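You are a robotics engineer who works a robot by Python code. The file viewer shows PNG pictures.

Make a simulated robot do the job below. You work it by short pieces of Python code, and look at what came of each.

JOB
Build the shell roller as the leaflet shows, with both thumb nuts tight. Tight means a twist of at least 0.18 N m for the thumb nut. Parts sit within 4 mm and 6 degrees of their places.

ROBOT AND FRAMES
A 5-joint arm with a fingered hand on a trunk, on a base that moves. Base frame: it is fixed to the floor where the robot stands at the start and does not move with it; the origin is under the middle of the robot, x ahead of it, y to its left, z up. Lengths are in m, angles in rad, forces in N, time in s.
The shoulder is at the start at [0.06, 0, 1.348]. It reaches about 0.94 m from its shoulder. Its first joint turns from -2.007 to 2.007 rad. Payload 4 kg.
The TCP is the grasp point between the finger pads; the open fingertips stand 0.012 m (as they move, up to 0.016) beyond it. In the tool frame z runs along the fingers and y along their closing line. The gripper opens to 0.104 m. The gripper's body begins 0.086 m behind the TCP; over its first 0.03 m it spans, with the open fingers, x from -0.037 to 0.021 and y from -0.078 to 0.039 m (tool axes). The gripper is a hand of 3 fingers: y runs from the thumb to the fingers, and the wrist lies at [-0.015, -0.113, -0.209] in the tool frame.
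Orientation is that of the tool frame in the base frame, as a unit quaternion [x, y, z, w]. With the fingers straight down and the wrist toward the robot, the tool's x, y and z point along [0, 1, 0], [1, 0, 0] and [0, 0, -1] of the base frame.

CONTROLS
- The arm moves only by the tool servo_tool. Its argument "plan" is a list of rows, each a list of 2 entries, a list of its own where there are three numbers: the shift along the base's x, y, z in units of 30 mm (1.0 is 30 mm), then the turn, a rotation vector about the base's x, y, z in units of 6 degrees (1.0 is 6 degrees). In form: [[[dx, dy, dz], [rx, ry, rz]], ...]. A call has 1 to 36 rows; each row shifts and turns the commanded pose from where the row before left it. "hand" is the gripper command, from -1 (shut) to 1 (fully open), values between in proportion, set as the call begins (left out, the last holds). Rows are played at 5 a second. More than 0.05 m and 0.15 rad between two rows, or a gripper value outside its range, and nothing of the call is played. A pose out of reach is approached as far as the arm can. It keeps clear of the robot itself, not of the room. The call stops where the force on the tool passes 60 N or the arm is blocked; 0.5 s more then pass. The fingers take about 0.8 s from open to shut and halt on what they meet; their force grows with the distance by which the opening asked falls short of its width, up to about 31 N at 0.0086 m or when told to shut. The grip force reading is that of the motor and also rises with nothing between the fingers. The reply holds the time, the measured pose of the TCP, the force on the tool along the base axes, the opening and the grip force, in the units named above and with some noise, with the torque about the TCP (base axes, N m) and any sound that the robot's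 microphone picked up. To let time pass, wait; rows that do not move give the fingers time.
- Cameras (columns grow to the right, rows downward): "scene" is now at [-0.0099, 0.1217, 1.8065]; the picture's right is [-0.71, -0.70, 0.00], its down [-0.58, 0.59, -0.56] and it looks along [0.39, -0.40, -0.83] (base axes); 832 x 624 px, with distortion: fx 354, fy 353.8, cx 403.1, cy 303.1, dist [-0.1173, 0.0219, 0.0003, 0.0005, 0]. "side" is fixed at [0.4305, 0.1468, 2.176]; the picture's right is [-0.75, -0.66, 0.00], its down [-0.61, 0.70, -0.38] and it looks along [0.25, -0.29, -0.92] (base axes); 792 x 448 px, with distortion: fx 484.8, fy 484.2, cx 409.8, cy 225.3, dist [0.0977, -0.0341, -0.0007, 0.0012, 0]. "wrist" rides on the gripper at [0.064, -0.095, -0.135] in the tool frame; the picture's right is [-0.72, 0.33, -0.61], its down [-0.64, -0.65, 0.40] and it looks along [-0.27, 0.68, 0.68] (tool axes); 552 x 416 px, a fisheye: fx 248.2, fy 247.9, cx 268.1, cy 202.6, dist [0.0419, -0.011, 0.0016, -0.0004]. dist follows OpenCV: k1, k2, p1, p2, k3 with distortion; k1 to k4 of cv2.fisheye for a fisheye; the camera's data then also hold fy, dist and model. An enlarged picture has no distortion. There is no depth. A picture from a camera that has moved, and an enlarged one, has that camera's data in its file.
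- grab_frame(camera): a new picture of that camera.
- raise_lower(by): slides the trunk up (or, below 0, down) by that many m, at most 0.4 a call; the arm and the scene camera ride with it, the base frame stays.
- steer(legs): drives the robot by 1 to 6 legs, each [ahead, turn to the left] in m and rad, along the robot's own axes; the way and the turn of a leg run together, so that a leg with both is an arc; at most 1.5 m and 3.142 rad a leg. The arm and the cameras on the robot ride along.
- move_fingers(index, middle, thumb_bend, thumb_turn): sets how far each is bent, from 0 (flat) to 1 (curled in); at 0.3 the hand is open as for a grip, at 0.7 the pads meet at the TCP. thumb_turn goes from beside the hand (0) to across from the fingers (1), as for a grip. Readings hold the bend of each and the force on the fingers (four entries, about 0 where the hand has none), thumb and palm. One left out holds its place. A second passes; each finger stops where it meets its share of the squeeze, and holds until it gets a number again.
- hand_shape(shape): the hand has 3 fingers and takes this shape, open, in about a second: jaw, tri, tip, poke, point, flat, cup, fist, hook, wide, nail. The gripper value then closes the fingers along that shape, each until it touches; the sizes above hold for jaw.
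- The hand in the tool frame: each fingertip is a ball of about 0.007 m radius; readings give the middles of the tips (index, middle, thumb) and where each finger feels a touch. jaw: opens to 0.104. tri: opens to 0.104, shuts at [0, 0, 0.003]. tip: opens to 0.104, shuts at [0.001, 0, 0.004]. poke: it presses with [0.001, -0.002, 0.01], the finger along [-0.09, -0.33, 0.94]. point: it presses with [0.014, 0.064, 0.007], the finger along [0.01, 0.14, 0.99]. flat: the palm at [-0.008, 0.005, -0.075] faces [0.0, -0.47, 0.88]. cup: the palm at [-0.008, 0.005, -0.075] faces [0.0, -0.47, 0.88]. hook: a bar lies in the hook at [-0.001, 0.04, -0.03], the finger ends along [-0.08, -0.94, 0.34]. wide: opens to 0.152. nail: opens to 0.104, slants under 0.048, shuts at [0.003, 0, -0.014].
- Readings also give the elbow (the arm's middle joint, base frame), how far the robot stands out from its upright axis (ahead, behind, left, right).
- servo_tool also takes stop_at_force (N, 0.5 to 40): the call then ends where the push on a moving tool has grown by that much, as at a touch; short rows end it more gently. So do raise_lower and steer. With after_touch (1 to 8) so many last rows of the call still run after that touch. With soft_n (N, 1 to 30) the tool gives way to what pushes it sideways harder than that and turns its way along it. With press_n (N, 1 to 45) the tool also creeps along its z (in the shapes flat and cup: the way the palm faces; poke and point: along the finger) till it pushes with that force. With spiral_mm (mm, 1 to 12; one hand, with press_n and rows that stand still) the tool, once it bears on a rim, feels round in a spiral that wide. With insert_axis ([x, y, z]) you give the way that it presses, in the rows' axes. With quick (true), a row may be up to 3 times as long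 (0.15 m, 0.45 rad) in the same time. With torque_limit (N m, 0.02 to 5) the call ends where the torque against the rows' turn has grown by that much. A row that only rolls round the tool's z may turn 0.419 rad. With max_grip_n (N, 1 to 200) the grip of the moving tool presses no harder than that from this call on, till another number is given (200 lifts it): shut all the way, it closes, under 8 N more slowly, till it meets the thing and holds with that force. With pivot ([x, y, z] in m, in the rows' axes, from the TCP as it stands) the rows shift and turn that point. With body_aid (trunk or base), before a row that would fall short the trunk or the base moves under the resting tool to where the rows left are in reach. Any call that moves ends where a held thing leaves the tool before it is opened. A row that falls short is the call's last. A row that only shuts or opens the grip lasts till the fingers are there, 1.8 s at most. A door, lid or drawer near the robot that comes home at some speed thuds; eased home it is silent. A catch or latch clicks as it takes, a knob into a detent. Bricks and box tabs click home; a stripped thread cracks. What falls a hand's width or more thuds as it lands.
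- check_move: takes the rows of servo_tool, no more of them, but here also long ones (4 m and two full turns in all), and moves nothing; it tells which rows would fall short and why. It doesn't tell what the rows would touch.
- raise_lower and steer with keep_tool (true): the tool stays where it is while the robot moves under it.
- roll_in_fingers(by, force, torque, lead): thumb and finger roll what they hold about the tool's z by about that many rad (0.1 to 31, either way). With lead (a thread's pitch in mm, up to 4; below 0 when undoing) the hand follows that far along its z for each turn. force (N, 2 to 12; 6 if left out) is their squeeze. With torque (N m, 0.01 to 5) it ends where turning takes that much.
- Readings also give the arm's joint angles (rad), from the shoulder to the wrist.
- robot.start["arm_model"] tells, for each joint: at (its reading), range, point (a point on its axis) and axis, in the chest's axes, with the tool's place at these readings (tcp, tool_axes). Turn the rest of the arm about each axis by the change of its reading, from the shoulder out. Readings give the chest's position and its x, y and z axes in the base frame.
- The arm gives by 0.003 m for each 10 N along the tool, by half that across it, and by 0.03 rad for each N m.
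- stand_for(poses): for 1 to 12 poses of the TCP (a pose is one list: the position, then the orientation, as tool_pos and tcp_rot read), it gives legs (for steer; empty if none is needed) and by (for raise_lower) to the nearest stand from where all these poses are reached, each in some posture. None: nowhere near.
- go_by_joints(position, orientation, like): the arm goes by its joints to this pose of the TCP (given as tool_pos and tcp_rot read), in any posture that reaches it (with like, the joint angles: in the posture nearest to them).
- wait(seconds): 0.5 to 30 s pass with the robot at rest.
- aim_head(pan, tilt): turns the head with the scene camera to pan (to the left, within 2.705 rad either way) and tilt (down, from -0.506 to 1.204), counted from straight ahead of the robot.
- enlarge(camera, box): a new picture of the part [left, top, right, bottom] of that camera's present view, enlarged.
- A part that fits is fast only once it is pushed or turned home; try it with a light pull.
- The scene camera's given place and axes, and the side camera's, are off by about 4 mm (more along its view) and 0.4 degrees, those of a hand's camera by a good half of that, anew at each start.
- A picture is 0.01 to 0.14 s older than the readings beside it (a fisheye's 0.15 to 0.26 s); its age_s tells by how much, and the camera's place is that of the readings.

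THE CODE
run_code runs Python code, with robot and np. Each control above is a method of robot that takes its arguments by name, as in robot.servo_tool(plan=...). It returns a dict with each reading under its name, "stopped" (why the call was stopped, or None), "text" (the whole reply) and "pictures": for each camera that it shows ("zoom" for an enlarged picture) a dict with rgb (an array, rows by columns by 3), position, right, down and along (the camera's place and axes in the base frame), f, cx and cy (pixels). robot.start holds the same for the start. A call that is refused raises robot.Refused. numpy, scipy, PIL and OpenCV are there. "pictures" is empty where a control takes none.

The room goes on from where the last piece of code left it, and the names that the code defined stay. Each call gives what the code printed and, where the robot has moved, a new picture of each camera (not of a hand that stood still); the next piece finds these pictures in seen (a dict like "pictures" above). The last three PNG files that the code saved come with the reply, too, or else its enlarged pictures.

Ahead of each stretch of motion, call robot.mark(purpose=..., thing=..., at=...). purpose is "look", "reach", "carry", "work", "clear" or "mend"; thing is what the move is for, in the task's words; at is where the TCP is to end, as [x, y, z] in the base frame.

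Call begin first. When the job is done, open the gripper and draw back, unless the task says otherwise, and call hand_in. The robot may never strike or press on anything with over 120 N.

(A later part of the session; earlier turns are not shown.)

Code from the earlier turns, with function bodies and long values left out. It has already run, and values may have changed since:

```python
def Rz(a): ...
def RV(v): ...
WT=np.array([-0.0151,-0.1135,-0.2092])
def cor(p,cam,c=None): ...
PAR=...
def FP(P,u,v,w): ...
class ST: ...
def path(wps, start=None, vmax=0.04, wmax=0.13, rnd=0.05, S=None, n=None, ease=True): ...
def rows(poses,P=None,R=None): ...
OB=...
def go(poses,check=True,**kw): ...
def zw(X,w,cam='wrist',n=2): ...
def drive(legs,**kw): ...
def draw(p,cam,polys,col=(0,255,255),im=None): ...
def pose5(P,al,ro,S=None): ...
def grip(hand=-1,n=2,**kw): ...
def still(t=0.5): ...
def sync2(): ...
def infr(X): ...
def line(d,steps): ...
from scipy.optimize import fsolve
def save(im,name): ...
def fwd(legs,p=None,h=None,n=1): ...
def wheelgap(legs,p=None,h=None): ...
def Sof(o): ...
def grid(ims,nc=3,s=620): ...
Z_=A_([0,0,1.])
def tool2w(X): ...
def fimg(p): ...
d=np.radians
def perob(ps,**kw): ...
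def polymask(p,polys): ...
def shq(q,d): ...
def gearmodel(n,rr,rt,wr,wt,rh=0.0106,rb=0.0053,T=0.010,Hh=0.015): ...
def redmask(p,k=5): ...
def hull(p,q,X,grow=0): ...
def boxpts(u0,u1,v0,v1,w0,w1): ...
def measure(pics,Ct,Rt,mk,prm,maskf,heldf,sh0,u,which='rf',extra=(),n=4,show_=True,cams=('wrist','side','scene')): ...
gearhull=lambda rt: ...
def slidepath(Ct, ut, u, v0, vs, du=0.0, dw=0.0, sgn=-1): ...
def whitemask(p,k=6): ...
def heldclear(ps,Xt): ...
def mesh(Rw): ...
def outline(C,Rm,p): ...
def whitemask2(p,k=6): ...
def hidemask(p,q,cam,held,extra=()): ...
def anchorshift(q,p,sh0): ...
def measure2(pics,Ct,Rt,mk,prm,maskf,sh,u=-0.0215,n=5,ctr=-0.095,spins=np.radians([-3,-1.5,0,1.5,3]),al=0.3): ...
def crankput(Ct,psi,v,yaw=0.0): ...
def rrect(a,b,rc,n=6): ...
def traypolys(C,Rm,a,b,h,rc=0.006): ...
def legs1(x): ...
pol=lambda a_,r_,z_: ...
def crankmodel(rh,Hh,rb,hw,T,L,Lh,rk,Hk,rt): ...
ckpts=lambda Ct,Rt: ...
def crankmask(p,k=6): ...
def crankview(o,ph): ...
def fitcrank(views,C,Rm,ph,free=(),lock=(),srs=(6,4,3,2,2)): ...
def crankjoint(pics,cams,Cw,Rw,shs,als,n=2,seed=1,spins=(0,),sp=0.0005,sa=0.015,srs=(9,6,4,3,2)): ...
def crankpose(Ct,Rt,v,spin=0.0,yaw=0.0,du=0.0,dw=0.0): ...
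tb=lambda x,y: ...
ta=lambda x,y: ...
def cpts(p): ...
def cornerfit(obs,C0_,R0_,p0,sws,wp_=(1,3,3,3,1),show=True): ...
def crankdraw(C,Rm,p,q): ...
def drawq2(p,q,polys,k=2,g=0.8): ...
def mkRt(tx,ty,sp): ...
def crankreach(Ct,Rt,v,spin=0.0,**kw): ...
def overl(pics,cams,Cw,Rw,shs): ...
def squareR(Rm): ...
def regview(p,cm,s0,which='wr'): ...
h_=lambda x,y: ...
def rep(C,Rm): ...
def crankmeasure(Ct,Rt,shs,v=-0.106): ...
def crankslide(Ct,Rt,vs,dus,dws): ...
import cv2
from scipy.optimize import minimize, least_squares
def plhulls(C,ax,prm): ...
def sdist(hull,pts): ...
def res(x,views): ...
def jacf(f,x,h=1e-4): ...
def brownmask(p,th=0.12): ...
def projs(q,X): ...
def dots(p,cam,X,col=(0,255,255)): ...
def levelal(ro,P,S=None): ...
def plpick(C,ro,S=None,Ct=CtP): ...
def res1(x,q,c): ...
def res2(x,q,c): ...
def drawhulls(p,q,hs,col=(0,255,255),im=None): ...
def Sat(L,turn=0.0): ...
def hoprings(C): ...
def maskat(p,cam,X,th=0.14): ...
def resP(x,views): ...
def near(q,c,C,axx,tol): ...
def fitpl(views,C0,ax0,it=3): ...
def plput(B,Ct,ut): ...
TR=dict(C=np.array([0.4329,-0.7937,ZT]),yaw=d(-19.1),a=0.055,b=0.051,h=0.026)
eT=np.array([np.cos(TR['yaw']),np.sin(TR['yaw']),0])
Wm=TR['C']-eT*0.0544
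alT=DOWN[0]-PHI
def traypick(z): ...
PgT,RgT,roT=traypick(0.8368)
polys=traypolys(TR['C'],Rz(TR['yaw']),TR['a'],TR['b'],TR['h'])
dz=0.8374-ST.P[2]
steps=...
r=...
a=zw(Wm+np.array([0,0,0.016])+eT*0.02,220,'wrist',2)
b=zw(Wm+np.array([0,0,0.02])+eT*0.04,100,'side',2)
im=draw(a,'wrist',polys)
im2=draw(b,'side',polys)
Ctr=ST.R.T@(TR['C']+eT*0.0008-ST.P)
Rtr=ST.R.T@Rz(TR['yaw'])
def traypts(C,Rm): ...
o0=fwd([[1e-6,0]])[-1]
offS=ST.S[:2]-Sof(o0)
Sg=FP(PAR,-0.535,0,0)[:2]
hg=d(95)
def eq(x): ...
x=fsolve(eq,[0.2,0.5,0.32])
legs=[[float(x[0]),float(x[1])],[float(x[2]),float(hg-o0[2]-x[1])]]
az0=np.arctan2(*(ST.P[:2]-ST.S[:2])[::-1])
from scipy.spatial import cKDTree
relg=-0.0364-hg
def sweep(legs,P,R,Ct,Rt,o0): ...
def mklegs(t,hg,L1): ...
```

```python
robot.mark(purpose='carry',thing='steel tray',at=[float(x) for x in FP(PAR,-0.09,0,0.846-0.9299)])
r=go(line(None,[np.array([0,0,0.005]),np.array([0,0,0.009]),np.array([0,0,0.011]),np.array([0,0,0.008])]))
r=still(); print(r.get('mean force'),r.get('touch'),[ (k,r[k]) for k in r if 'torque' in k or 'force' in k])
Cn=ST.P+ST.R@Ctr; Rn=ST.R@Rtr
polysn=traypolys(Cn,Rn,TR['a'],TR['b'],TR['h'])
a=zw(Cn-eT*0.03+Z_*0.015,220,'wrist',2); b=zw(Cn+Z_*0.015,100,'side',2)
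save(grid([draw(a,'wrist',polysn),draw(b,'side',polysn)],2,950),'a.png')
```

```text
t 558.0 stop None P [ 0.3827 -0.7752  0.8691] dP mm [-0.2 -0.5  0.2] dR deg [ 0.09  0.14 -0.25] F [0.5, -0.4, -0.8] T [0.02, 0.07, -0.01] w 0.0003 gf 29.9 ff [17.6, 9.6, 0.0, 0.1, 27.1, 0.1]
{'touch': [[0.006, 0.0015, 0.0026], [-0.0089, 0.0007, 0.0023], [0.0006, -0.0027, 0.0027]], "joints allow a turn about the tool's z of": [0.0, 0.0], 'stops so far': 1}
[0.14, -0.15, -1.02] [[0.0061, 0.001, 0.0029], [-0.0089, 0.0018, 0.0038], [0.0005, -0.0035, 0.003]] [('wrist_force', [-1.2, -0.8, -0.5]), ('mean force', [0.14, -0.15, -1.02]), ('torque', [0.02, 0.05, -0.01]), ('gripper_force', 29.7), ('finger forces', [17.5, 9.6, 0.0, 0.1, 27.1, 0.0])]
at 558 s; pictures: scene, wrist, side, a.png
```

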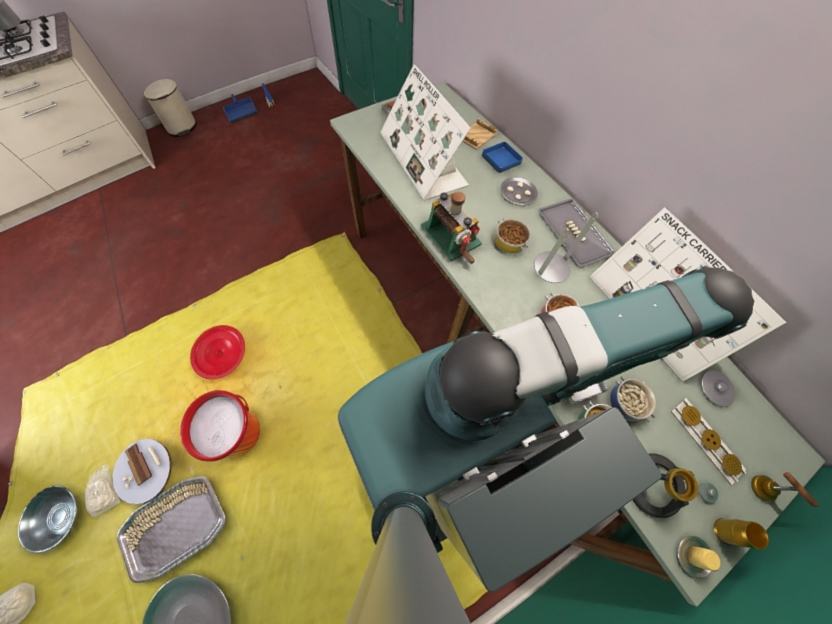

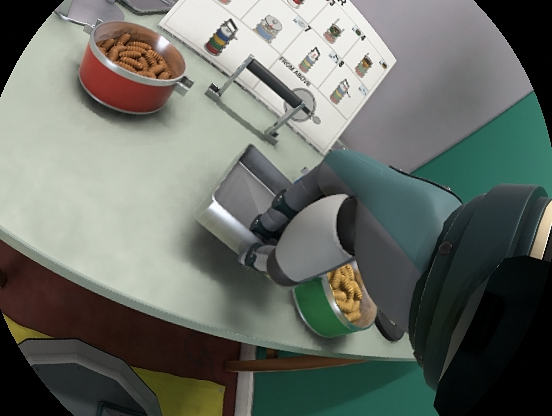

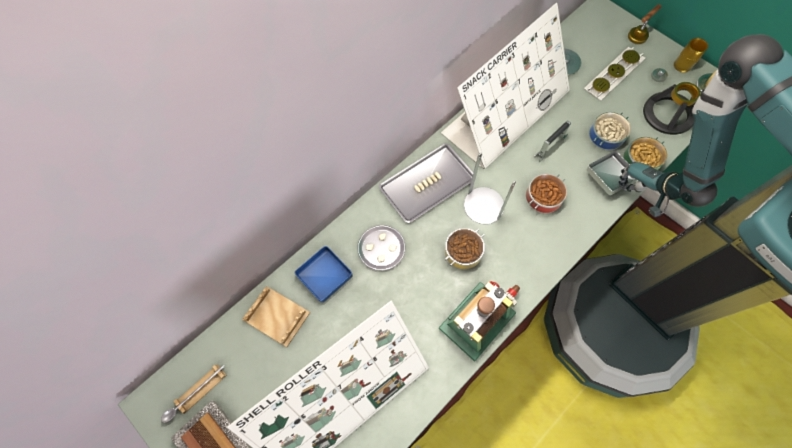

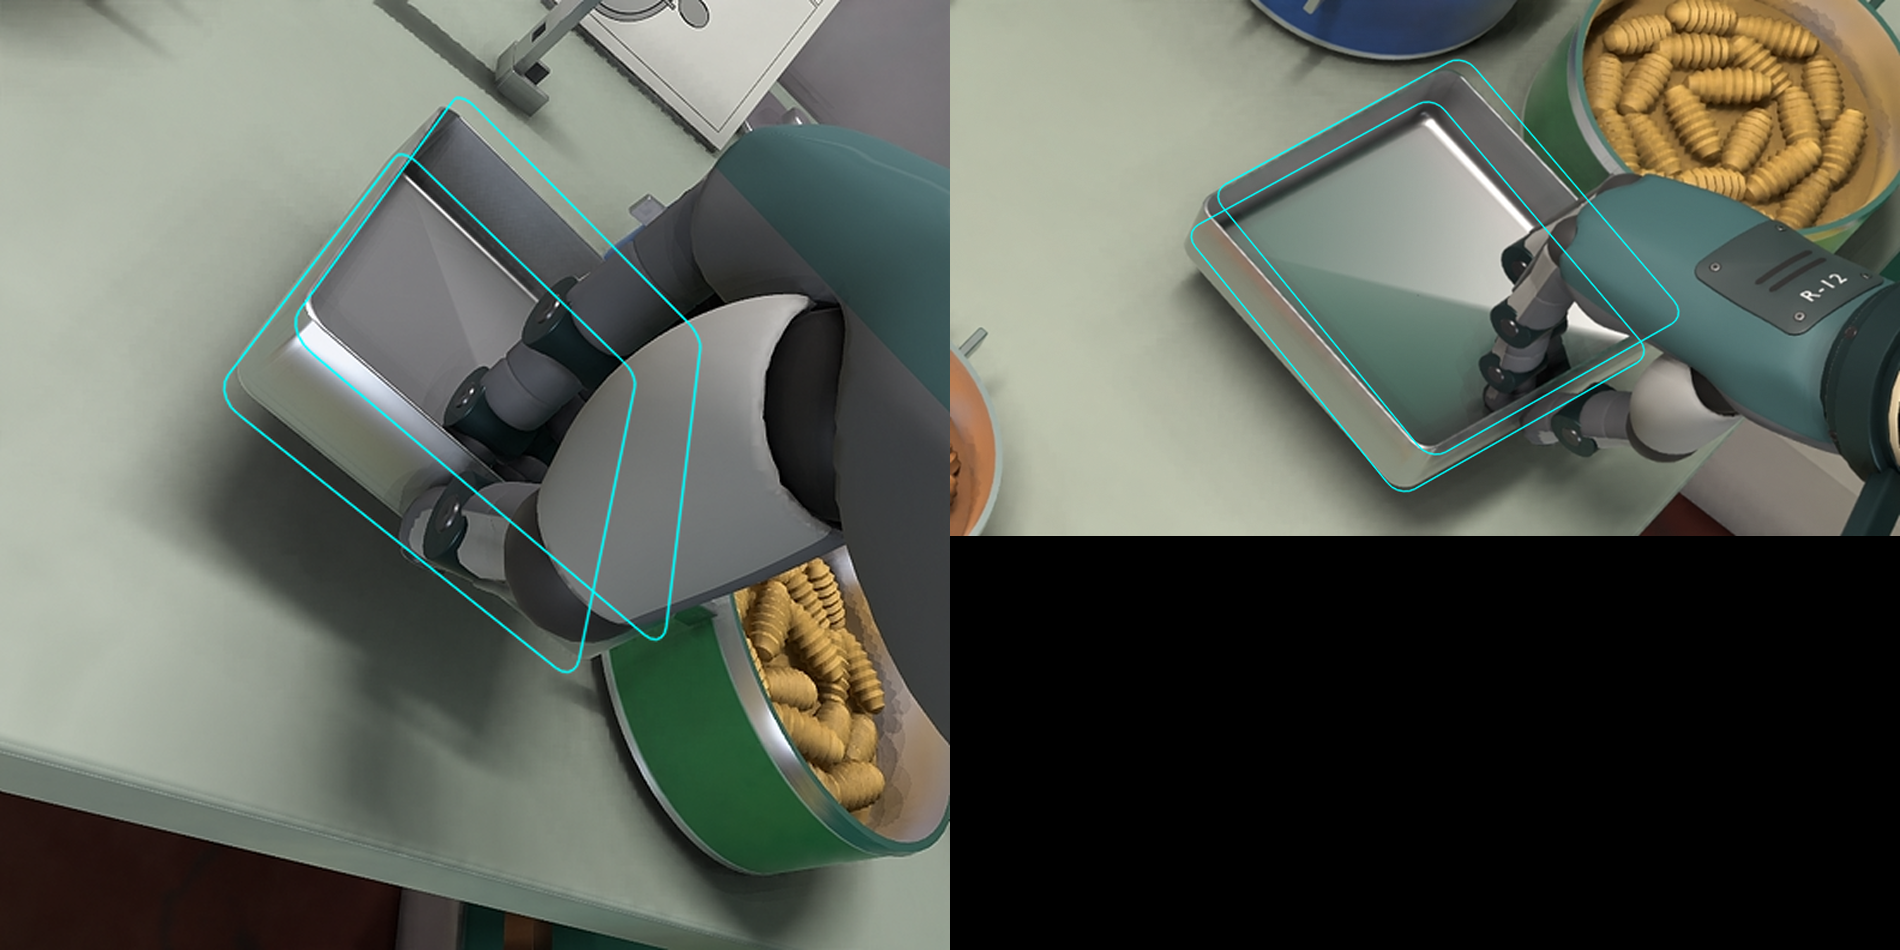

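```python
from scipy.ndimage import map_coordinates, gaussian_filter
def traysegs():
    A,B,H,rc=0.0547,0.0507,0.026,0.008
    return {'rimL':([-A+rc,B,H],[A-rc,B,H]),'rimR':([-A+rc,-B,H],[A-rc,-B,H]),'rimF':([A,-B+rc,H],[A,B-rc,H]),'rimN':([-A,-B+rc,H],[-A,B-rc,H])}
def traypose(x,C0,R0_,piv):
    Q=RV(np.array(x[3:6])); return piv+Q@(C0-piv)+np.array(x[:3]),Q@R0_
def clickfit(obs,C0,R0_,piv,sig=(0.0015,0.0015,0.0015,0.2,0.2,0.2)):
    sg=traysegs(); sig=np.array(sig)
    def f(y):
        C,Rm=traypose(y*sig,C0,R0_,piv); out=[]
        for q,nm,uv,w in obs:
            L=projs(q,C+np.array(sg[nm])@Rm.T); t=L[1]-L[0]; n=np.array([t[1],-t[0]])/np.linalg.norm(t); out.append(w*(np.array(uv)-L[0])@n)
        return np.r_[out,y]
    s=least_squares(f,np.zeros(6),loss='soft_l1'); print(np.round(s.x[:3]*sig[:3]*1000,1),np.round(np.degrees(s.x[3:]*sig[3:]),2),np.round(s.fun[:-6],1))
    return traypose(s.x*sig,C0,R0_,piv)
def gridim(im,k=2,st=50):
    im=cv2.resize(im,None,fx=k,fy=k,interpolation=cv2.INTER_CUBIC)
    for x in range(0,im.shape[1]//k,st): cv2.line(im,(x*k,0),(x*k,10),(255,255,0),1); cv2.putText(im,str(x),(x*k+2,22),0,0.45,(255,255,0),1)
    for y in range(0,im.shape[0]//k,st): cv2.line(im,(0,y*k),(10,y*k),(255,255,0),1); cv2.putText(im,str(y),(12,y*k+5),0,0.45,(255,255,0),1)
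    return im
print(a['rgb'].shape,b['rgb'].shape)
kb=b['rgb'].shape[1]/950; ka=a['rgb'].shape[1]/950
qb=cor(b,'side'); qa=cor(a,'wrist')
obs=[(qb,'rimL',np.array(u)*kb,1) for u in ((262,224),(440,427))]+[(qb,'rimF',np.array(u)*kb,1) for u in ((270,194),(480,77))]+[(qb,'rimR',np.array(u)*kb,1) for u in ((520,79),(625,198))]+[(qb,'rimN',np.array(u)*kb,1) for u in ((495,441),(670,343))]
obs+=[(qa,'rimF',np.array(u)*ka,0.5) for u in ((462,115),(598,252))]+[(qa,'rimN',np.array(u)*ka,0.2) for u in ((318,320),(480,455))]+[(qa,'rimL',np.array(u)*ka,0.5) for u in ((312,290),(435,120))]
piv=tool2w([-0.001,-0.001,0.003])
Cf,Rf=clickfit(obs,Cn,Rn,piv)
print('pitch (far end up)',np.degrees(np.arcsin(Rf[2,0])),'roll',np.degrees(np.arcsin(Rf[2,1])),'yaw',np.degrees(np.arctan2(Rf[1,0],Rf[0,0])))
pl=traypolys(Cf,Rf,TR['a'],TR['b'],TR['h'])
save(grid([draw(a,'wrist',pl),draw(b,'side',pl)],2,950),'a.png')
```

```text
(552, 552, 3) (447, 792, 3)
[1.6 1.3 1.2] [-0.98  5.85 -1.07] [ 0.6  0.4  2.6  0.7 -0.9  2.2 -0.4 -0.6 -4.7 -2.4 -2.4 -2.1 -2.9 -0.8]
pitch (far end up) -5.489954919829336 roll -2.9479720657941453 yaw -20.487422172454835
at 558 s; pictures: a.png
```

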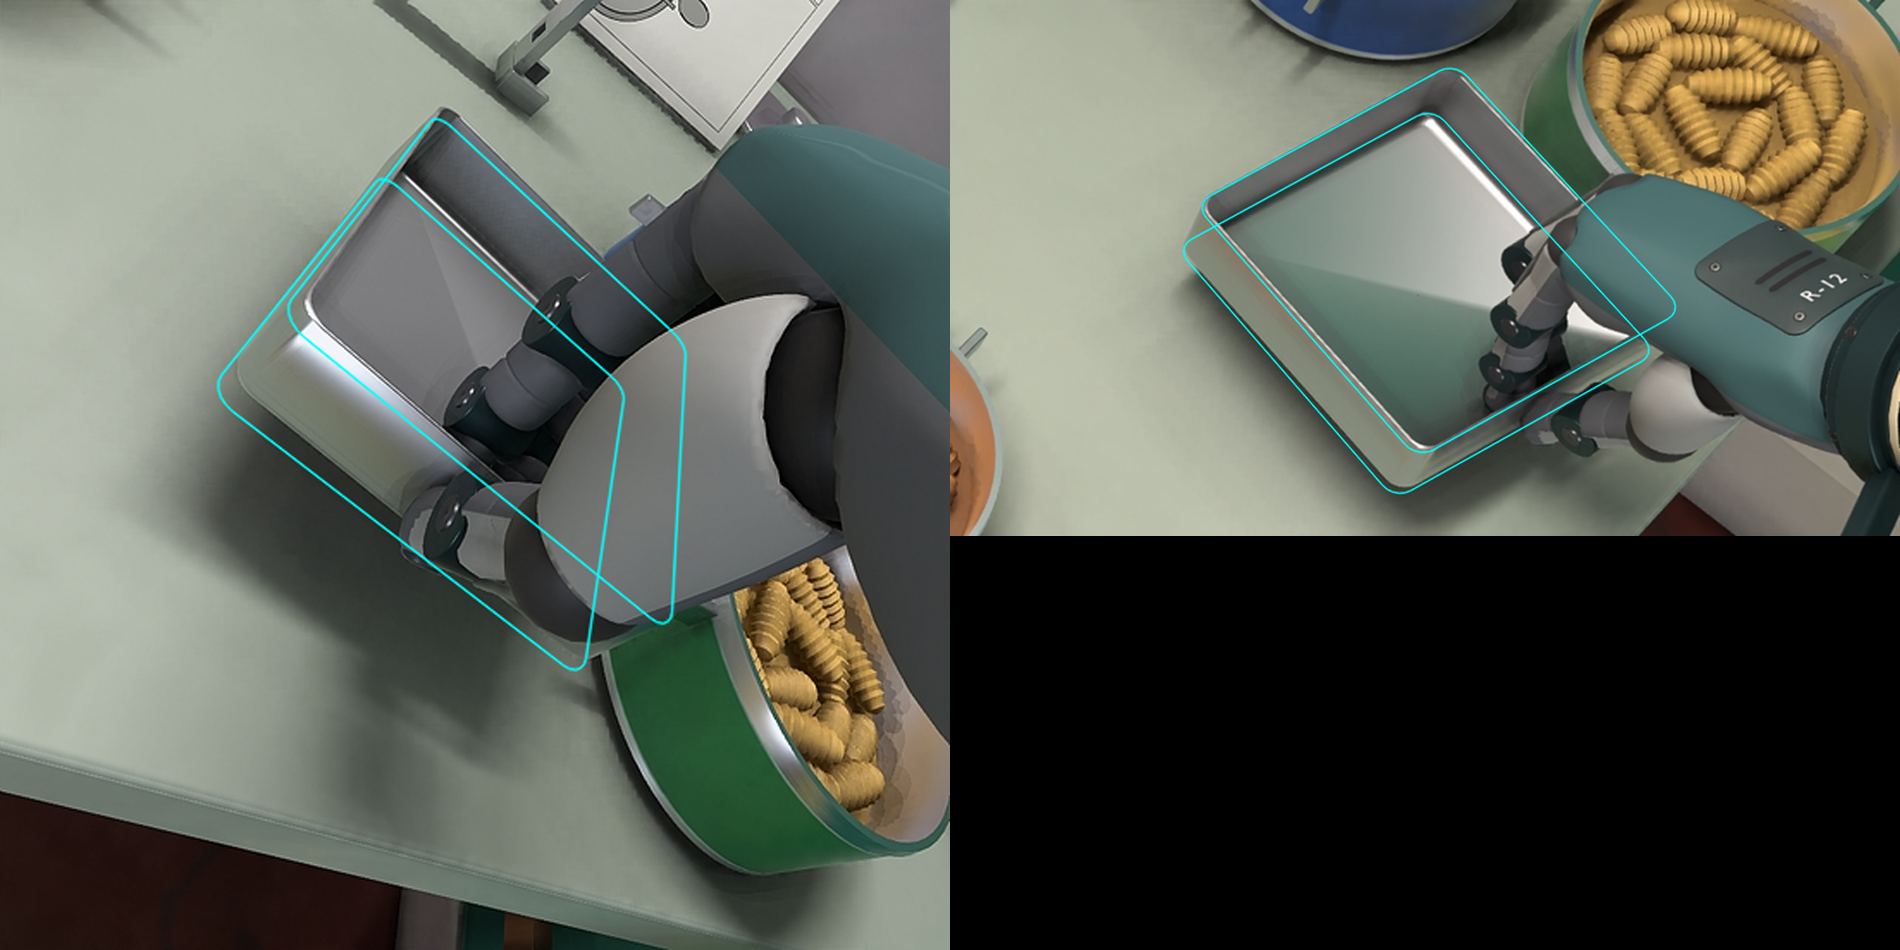

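```python
bias=np.array([13,-15])*ka
obs2=[(q,nm,uv-(bias if q is qa else 0),w) for q,nm,uv,w in obs]
Cf,Rf=clickfit(obs2,Cn,Rn,piv,sig=(0.001,0.001,0.001,0.05,0.2,0.05))
def att(Rm): return 'pitch %.1f roll %.1f yaw %.1f'%(np.degrees(np.arcsin(Rm[2,0])),np.degrees(np.arcsin(Rm[2,1])),np.degrees(np.arctan2(Rm[1,0],Rm[0,0])))
print(att(Rf))
Ctr1=ST.R.T@(Cf-ST.P); Rtr1=ST.R.T@Rf
def mklegs(t,v,hg,L1):
    Sg=FP(PAR,-t,v,0)[:2]
    def eq(x):
        o=fwd([[x[0],x[1]],[x[2],hg-o0[2]-x[1]]])[-1]; return np.r_[Sof(o)+offS-Sg,x[0]-L1]
    x=fsolve(eq,[0.2,0.5,0.32]); return [[float(x[0]),float(x[1])],[float(x[2]),float(hg-o0[2]-x[1])]]
o0=fwd([[1e-6,0]])[-1]; offS=ST.S[:2]-Sof(o0)
legs=mklegs(0.53,-0.014,d(96),0.21); print(legs,wheelgap(legs))
alC=d(128.5); rel=-0.0364-d(96)+0.015/0.3
Pc=np.r_[ST.S[:2]+0.30*np.array([np.cos(ST.h+rel),np.sin(ST.h+rel)]),0.905]; Rc=pose5(Pc,alC,0.0)
print(att(Rc@Rtr1),sweep(legs,Pc,Rc,Ctr1,Rtr1,o0))
ps=path([(ST.cP+np.array([-0.008,0.008,0.02]),d(132),d(-1)),(Pc,alC,0.0)],vmax=0.016,rnd=0.015)
for p,R in ps: print(np.round(p,3),end=' ')
XtT=traypts(Ctr1,Rtr1); heldclear(ps,XtT); perob(ps,half=0.007)
print(robot.check_move(plan=rows(ps))['text'][:100])
```

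```text
[ 1.5  0.1 -0.3] [-1.01  6.36 -1.08] [-0.2  0.6  1.4 -0.2 -1.6  2.1 -0.3 -0.4 -1.1  1.5 -0.7 -0.3 -1.   0.6]
pitch -6.0 roll -3.1 yaw -20.5
[[0.21, 0.5697615757253471], [0.29622455600193365, -0.3034440640763183]] (array([0.065, 0.071]), array([0.07 , 0.132]))
pitch 0.7 roll -2.0 yaw -18.5 ([(0.028, 'pots'), (0.049, 'wgear'), (0.051, 'crank'), (0.055, 'frame')], array([-0.175, -0.003, -0.044]))
[ 0.381 -0.773  0.872] [ 0.378 -0.77   0.88 ] [ 0.373 -0.765  0.888] [ 0.365 -0.76   0.894] [ 0.356 -0.754  0.898] [ 0.348 -0.748  0.902] [ 0.343 -0.745  0.904] [ 0.341 -0.743  0.905] held [(0.031, 'pots', 0), (0.126, 'handle', 0), (0.229, 'snack', 0), (0.289, 'rods', 6), (0.38, 'crank', 7), (0.417, 'shafts', 7), (0.436, 'wgear', 7)]
[(0.042, 'table', 'thumb', 0), (0.067, 'pots', 'f2', 0), (0.182, 'handle', 'f1', 0), (0.294, 'snack', 'f1', 0), (0.333, 'rods', 'f1', 2), (0.367, 'crank', 'cam', 0), (0.388, 'shafts', 'cam', 0), (0.401, 'wgear', 'cam', 4), (0.411, 'caps', 'cam', 4), (0.414, 'frame', 'cam', 4)]
every row is in reach
fingertips at the last pose, as now bent (base frame): [[0.347, -0.738, 0.903]
at 558 s; pictures: scene, wrist, side
```

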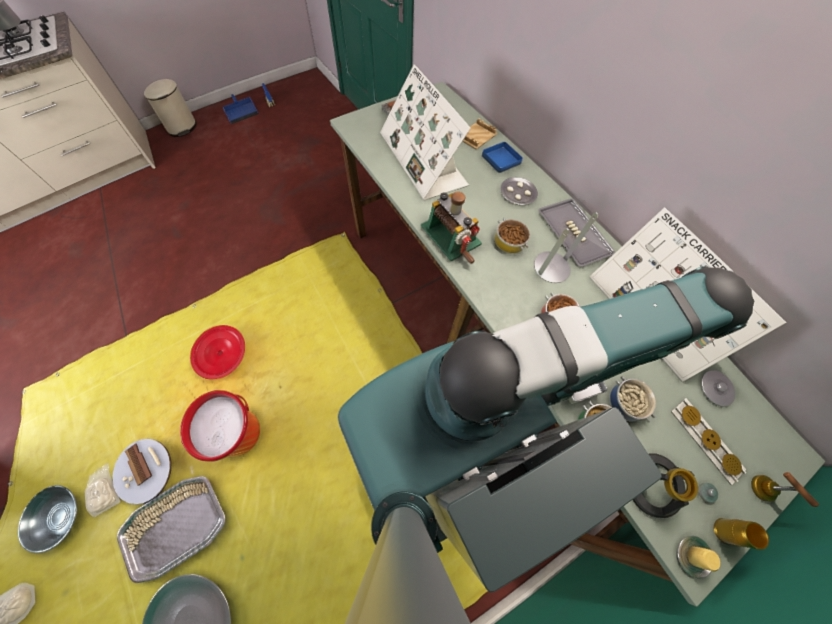

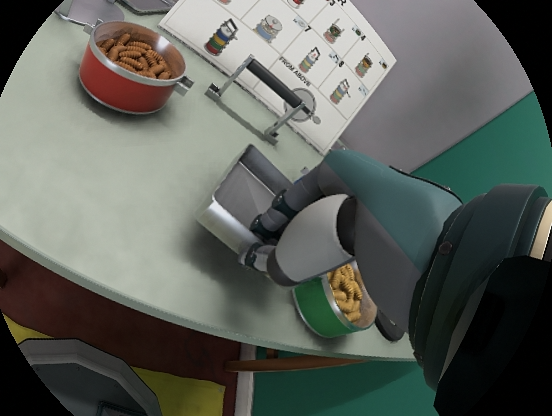

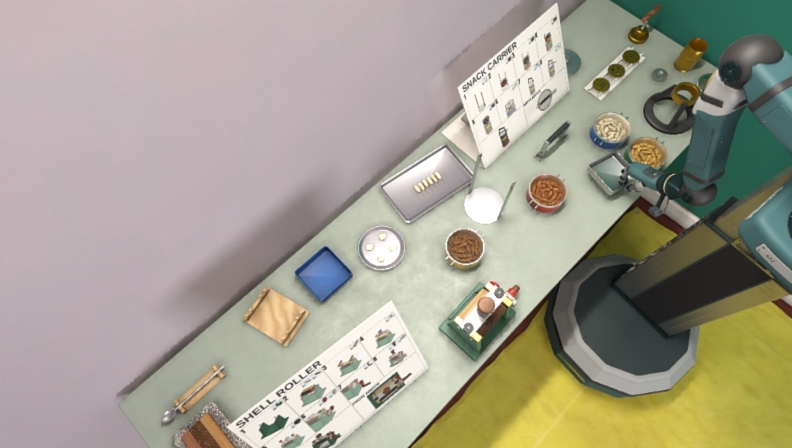

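```python
r=go(ps)
ok=r['stopped'] is None and r.get('touch') is not None and len(r.get('touch'))==3
if ok:
    o0=fwd([[1e-6,0]])[-1]; offS=ST.S[:2]-Sof(o0)
    legs=mklegs(0.53,-0.024,d(95),0.21); print(legs,wheelgap(legs),sweep(legs,ST.P,ST.R,Ctr1,Rtr1,o0))
    r=drive(legs); r=still(); sync2()
    print('S in frame',infr(ST.S),'tcp',infr(ST.P),r.get('touch'),r.get('mean force'))
Cn=ST.P+ST.R@Ctr1; Rn=ST.R@Rtr1; print(infr(Cn),att(Rn))
pl=traypolys(Cn,Rn,TR['a'],TR['b'],TR['h'])
a=zw(Cn-Rn[:,0]*0.0+Z_*0.015,230,'wrist',2); b=zw(Cn+Z_*0.015,110,'side',3)
save(grid([draw(a,'wrist',pl),draw(b,'side',pl)],2,950),'a.png')
```

```text
t 560.6 stop None P [ 0.3405 -0.7432  0.9056] dP mm [-0.  -0.1  0.6] dR deg [ 0.01 -0.06 -0.18] F [-0.3, 0.8, -0.7] T [0.03, 0.03, 0.02] w 0.0003 gf 30.0 ff [18.7, 9.6, 0.0, 0.0, 28.3, 0.0]
{'touch': [[0.0062, 0.001, 0.0028], [-0.0101, 0.0, 0.0021], [0.0013, -0.003, 0.0033]], "joints allow a turn about the tool's z of": [0.0, 0.0], 'stops so far': 1}
[[0.21, 0.5957500020437612], [0.28704281784014246, -0.34688578578421847]] (array([0.066, 0.073]), array([0.072, 0.129])) ([(0.028, 'pots'), (0.051, 'crank'), (0.055, 'wgear'), (0.061, 'frame')], array([-0.175, -0.019, -0.043]))
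t 564.6 stop None P [ 0.2331 -0.1841  0.9051] dP mm [0. 0. 0.] dR deg [0. 0. 0.] F [-0.2, 0.2, -0.9] T [0.02, 0.05, 0.04] w 0.0003 gf 30.1 ff [18.2, 9.8, 0.0, 0.0, 27.9, 0.1]
{'touch': [[0.006, 0.0006, 0.0022], [-0.0105, -0.0001, 0.0017], [0.0012, -0.0025, 0.0032]], 'stops so far': 1}
base [-0.0619 -0.2432  1.654 ] chest [-0.0619 -0.2414  1.3494] head 94.77 deg S [-0.0669 -0.1816  1.3475] q [ 1.714  1.393  0.     2.456  0.    -1.604  0.003]
S in frame [-0.5305 -0.0188  0.4176] tcp [-0.2305 -0.0106 -0.0243] [[0.0057, 0.0012, 0.0035], [-0.0106, -0.0004, 0.0017], [0.0001, -0.0031, 0.0035]] [0.18, -0.17, -0.51]
[-0.1754 -0.0159 -0.0433] pitch 0.6 roll -1.9 yaw -4.7
at 565 s; pictures: scene, wrist, side, a.png
```

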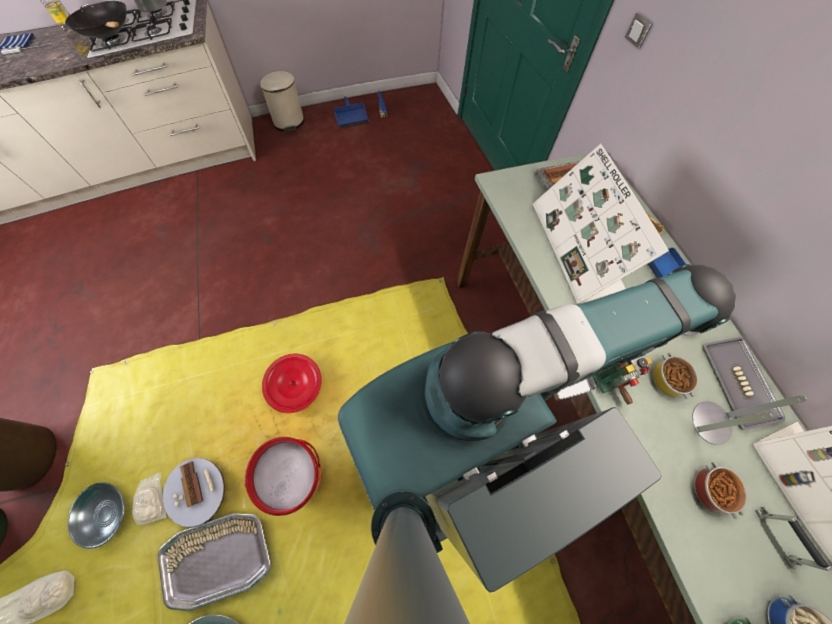

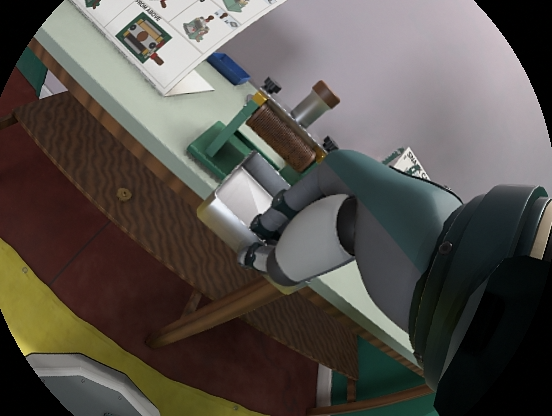

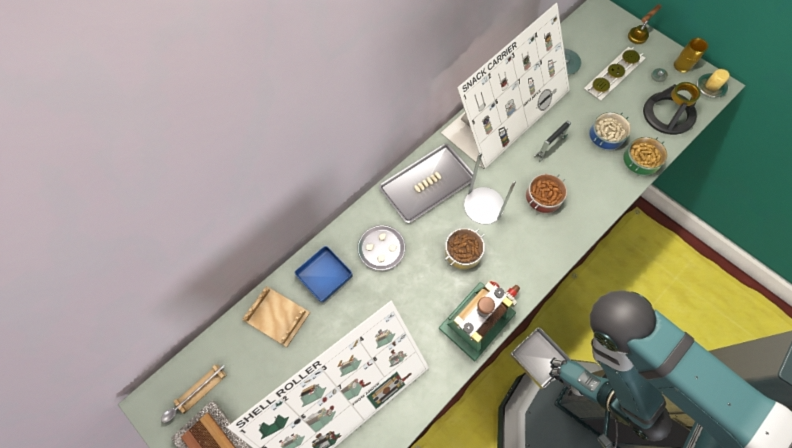

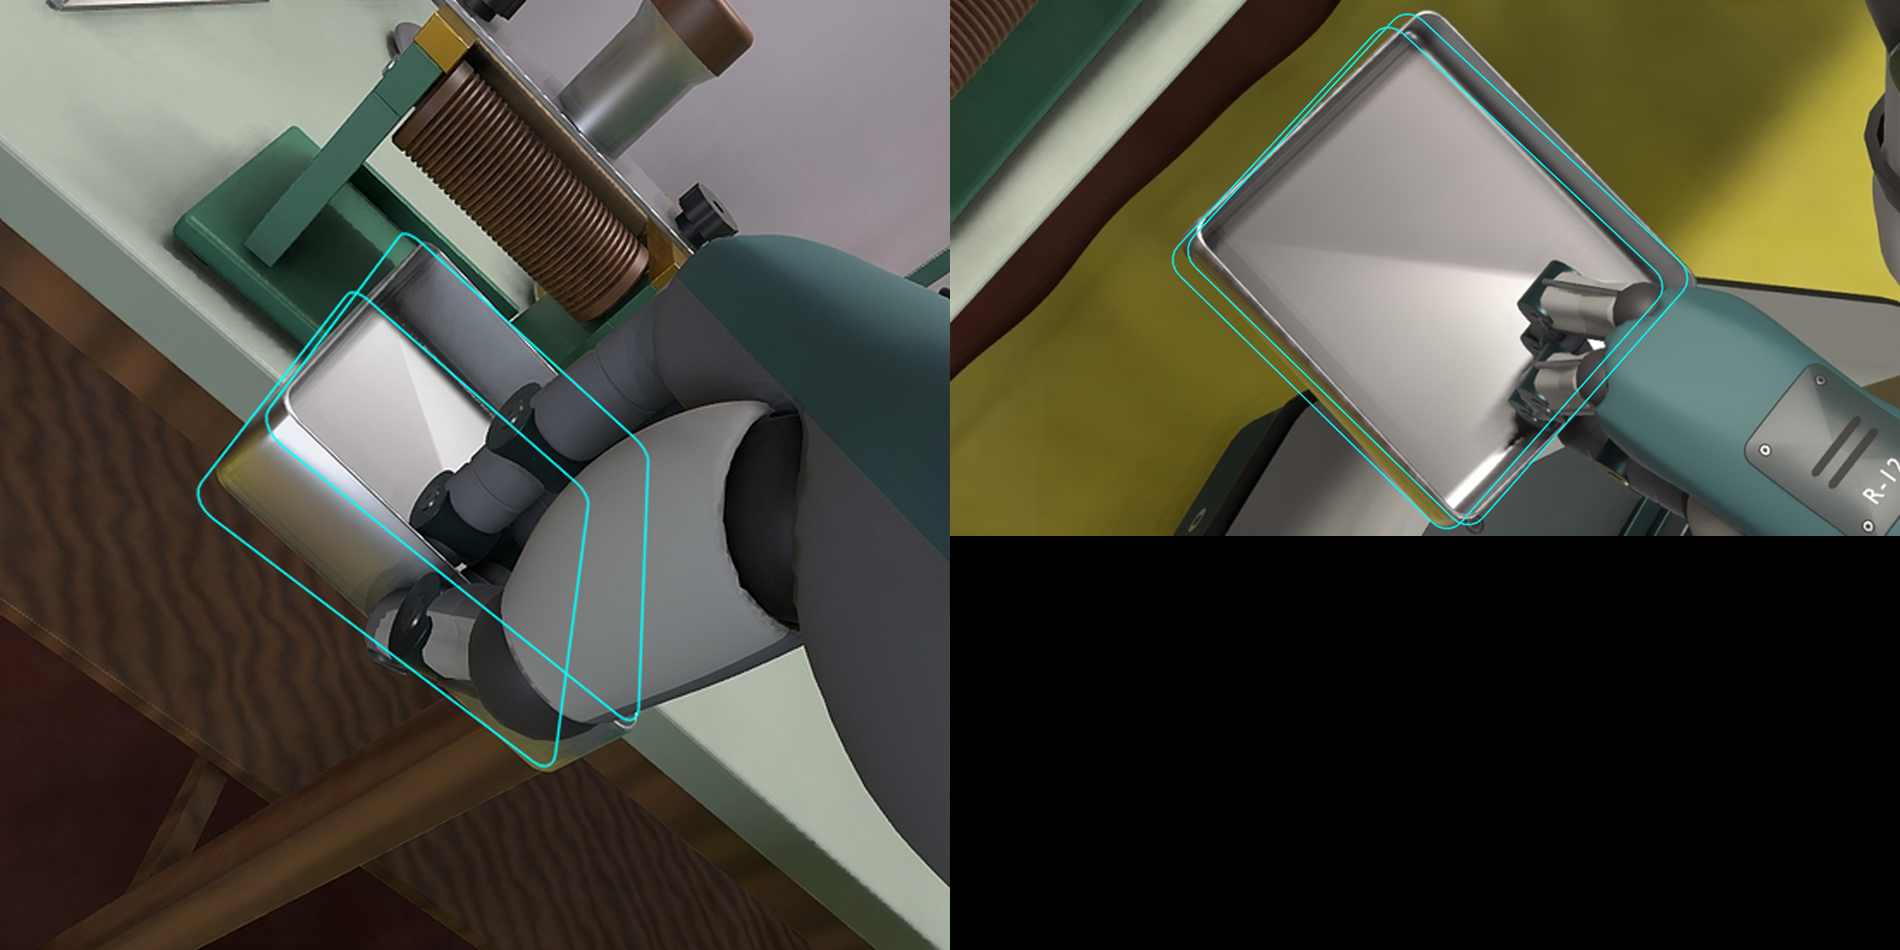

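```python
c=zw(Cn+Z_*0.015,90,'scene',3); b=zw(Cn+Z_*0.015,116,'side',3)
save(np.vstack([gridim(b['rgb'],2)[:, :1584],cv2.resize(gridim(c['rgb'],2),(1584,1188))[:1000]]),'a.png')
print(b['rgb'].shape,c['rgb'].shape)
```

```text
(447, 792, 3) (627, 832, 3)
at 565 s; pictures: a.png
```

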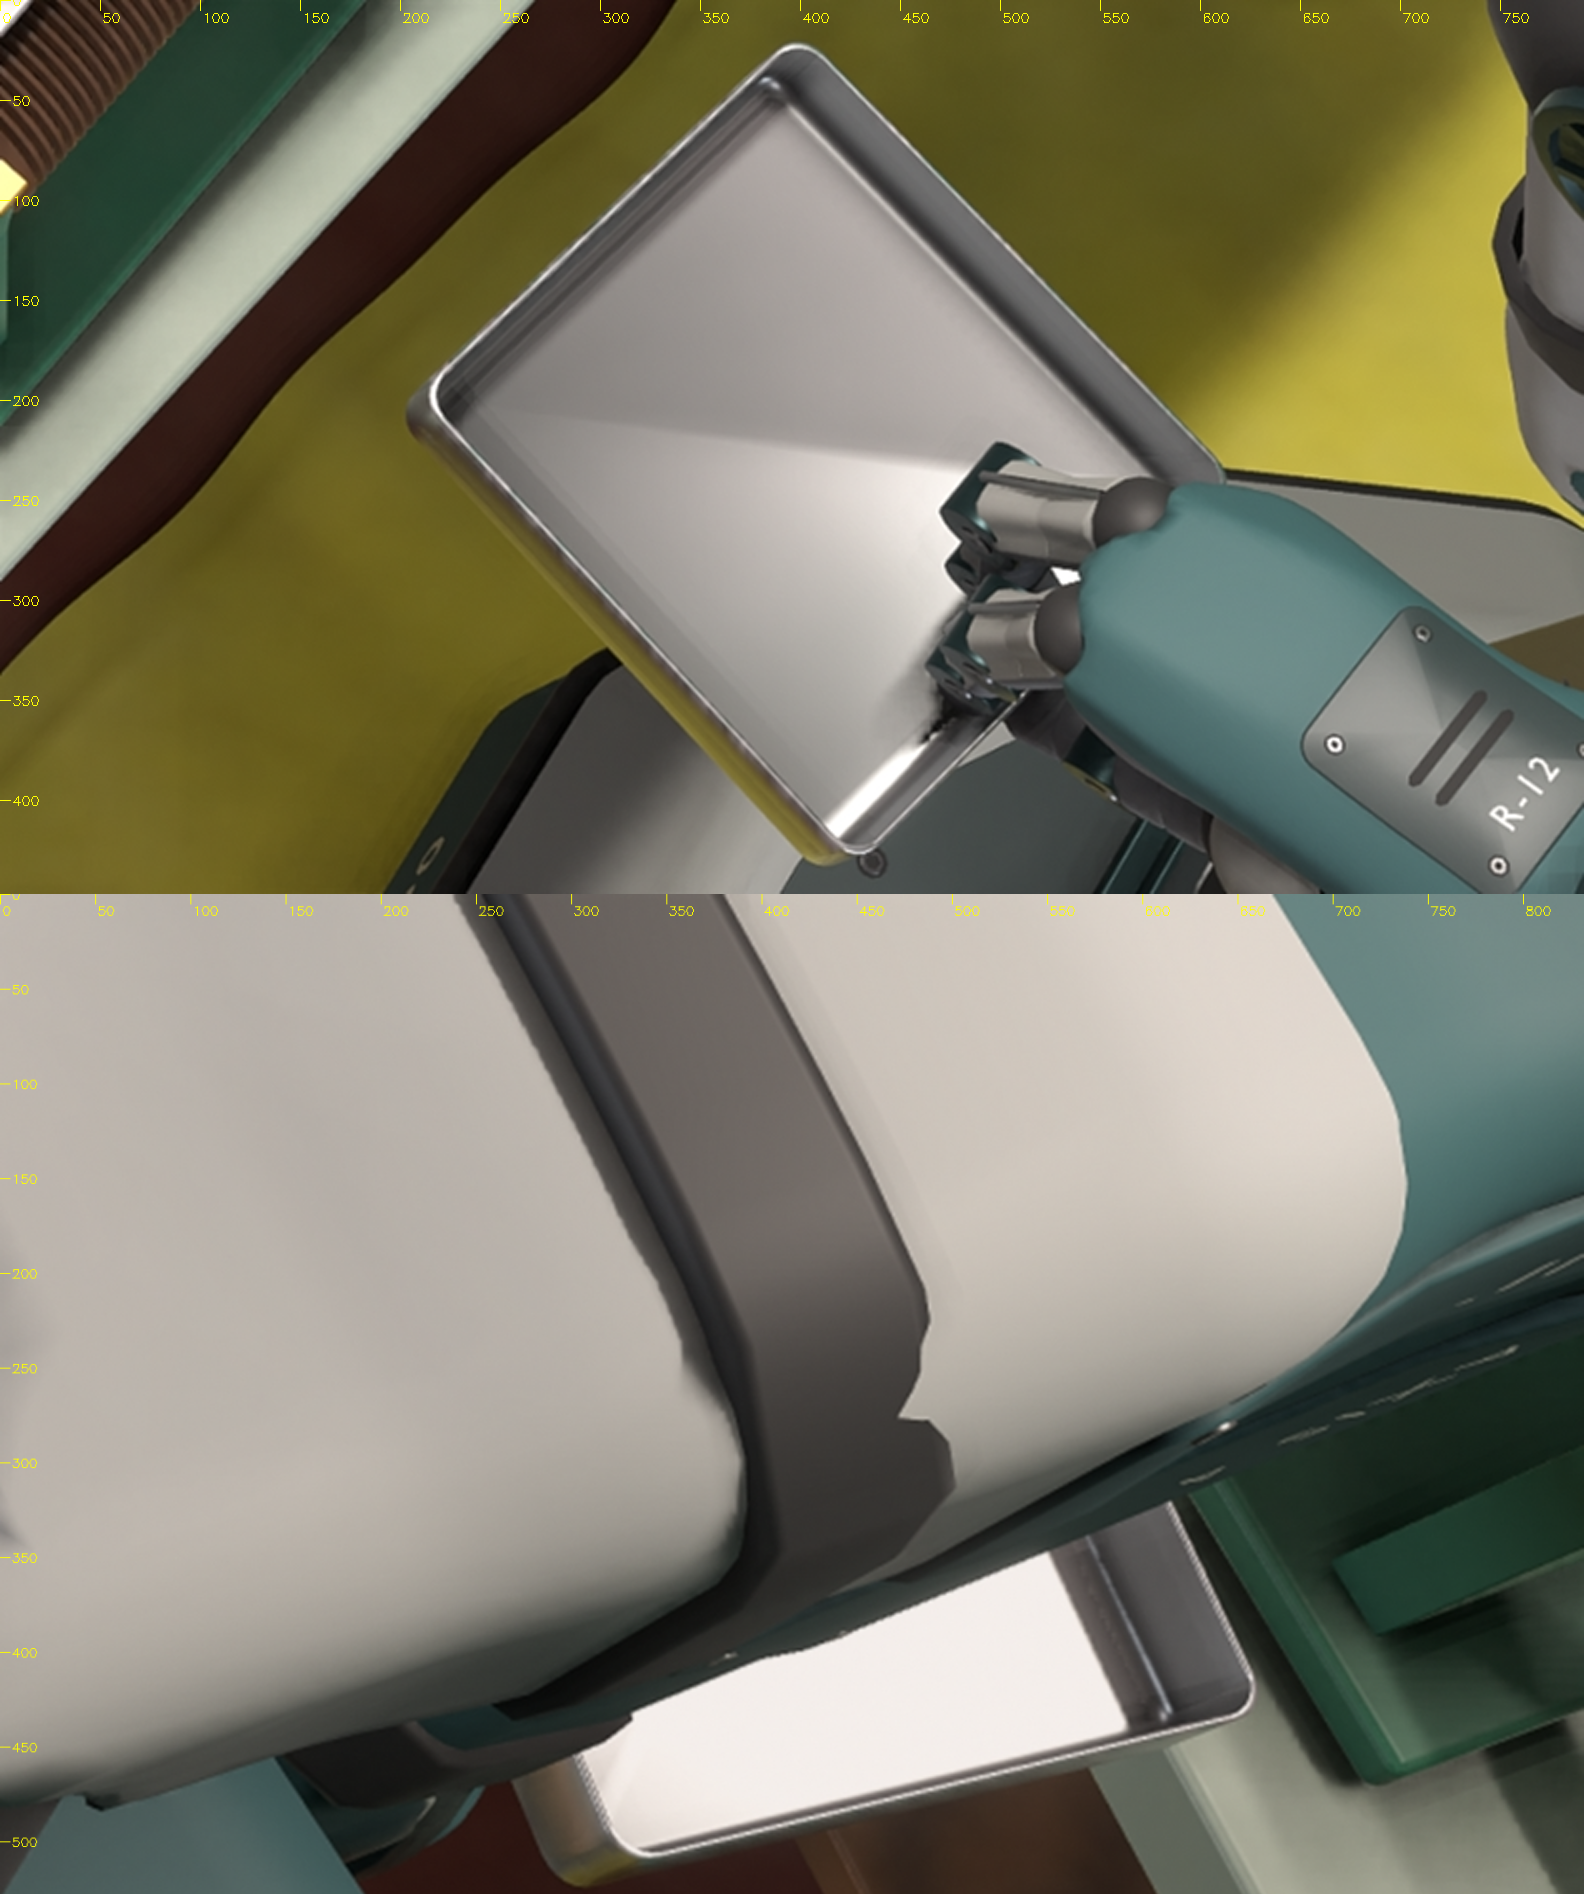

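```python
def ridgeobs(p,q,C,Rm,names,sr,w=1.0,n=14,rng=(0.0,1.0),minr=1.5):
    g=gaussian_filter(p['rgb'].astype(float).mean(2),0.8); sg=traysegs(); out=[]
    for nm in names:
        lo,hi=rng if not isinstance(nm,tuple) else nm[1:]; nm=nm if not isinstance(nm,tuple) else nm[0]
        L=projs(q,C+np.array(sg[nm])@Rm.T); t=L[1]-L[0]; tn=t/np.linalg.norm(t); nn=np.array([tn[1],-tn[0]])
        for f_ in np.linspace(lo,hi,n):
            o=L[0]+t*f_; s_=np.arange(-sr-3,sr+3.01,0.25)
            pr=np.mean([map_coordinates(g,[(o[1]+nn[1]*s_+tn[1]*k),(o[0]+nn[0]*s_+tn[0]*k)],order=1,mode='nearest') for k in (-3,-1.5,0,1.5,3)],0)
            rd=pr[12:-12]-np.maximum(pr[:-24],pr[24:]); k=np.argmax(rd)
            if rd[k]>minr and 0<k<len(rd)-1: out.append((q,nm,o+nn*s_[12:-12][k],w))
    return out
qb=cor(b,'side'); qc=cor(c,'scene'); kc=832/1584
obs=[(qb,'rimL',np.array(u)/2,1) for u in ((450,425),(820,835))]+[(qb,'rimF',np.array(u)/2,1) for u in ((460,358),(770,58))]+[(qb,'rimR',np.array(u)/2,1) for u in ((825,62),(1205,452))]+[(qb,'rimN',np.array(u)/2,1) for u in ((880,842),(1025,695))]
obs+=[(qc,'rimR',(np.array(u)-[0,894])*kc,0.5) for u in ((670,1853),(1230,1718))]+[(qc,'rimF',(np.array(u)-[0,894])*kc,0.5) for u in ((1172,1505),(1245,1665))]
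piv=tool2w([-0.001,-0.001,0.003]); SG=(0.0012,0.0012,0.0012,0.06,0.06,0.06)
Cf,Rf=clickfit(obs,Cn,Rn,piv,sig=SG); print(att(Rf),infr(Cf))
for sr in (4,2.5):
    obs=ridgeobs(b,qb,Cf,Rf,['rimL','rimF','rimR',('rimN',0.62,1.0)],sr,0.6,n=8)+ridgeobs(c,qc,Cf,Rf,['rimR',('rimF',0,0.35)],sr+1,0.3,n=6)
    Cf,Rf=clickfit(obs,Cn,Rn,piv,sig=SG); print(att(Rf),infr(Cf))
pl=traypolys(Cf,Rf,TR['a'],TR['b'],TR['h'])
save(grid([draw(a,'wrist',pl),draw(b,'side',pl),draw(c,'scene',pl)],2,950),'a.png')
```

```text
[-0.9  0.6  0.1] [ 1.86 -0.46 -3.19] [-0.9  2.4  0.3 -0.5  0.8 -0.7  0.3  0.1  0.4 -0.8 -0.7  0.4]
pitch 0.8 roll -0.0 yaw -8.0 [-0.1765 -0.0179 -0.043 ]
[-0.7  0.3  0. ] [ 1.72  0.25 -3.37] [-0.3 -0.2 -0.2 -0.  -0.   0.3  0.4  0.2  0.1  0.1  0.2  0.1  0.  -0.  -0.3 -0.1  0.1  0.   0.2  0.3  0.3 -0.1  2.3 -0.3 -0.3 -0.3 -0.2 -0.4  0.2  0.1 -0.
 -0.  -0.1 -0.1  0.1  0.  -0.  -0.2 -0.2]
pitch 0.1 roll -0.2 yaw -8.1 [-0.1765 -0.0184 -0.0437]
[-0.7  0.3 -0.1] [ 1.66  0.24 -3.38] [-0.4 -0.1 -0.2 -0.  -0.   0.3  0.5  0.2  0.2  0.2  0.4  0.1  0.1  0.2 -0.3 -0.2 -0.   0.1  0.3  0.1  0.4 -0.1 -0.2 -0.2 -0.4 -0.2 -0.2  0.2  0.1  0.   0.
 -0.1 -0.1  0.1  0.1 -0.  -0.2 -0.2]
pitch 0.2 roll -0.3 yaw -8.1 [-0.1765 -0.0184 -0.0438]
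at 565 s; pictures: a.png
```

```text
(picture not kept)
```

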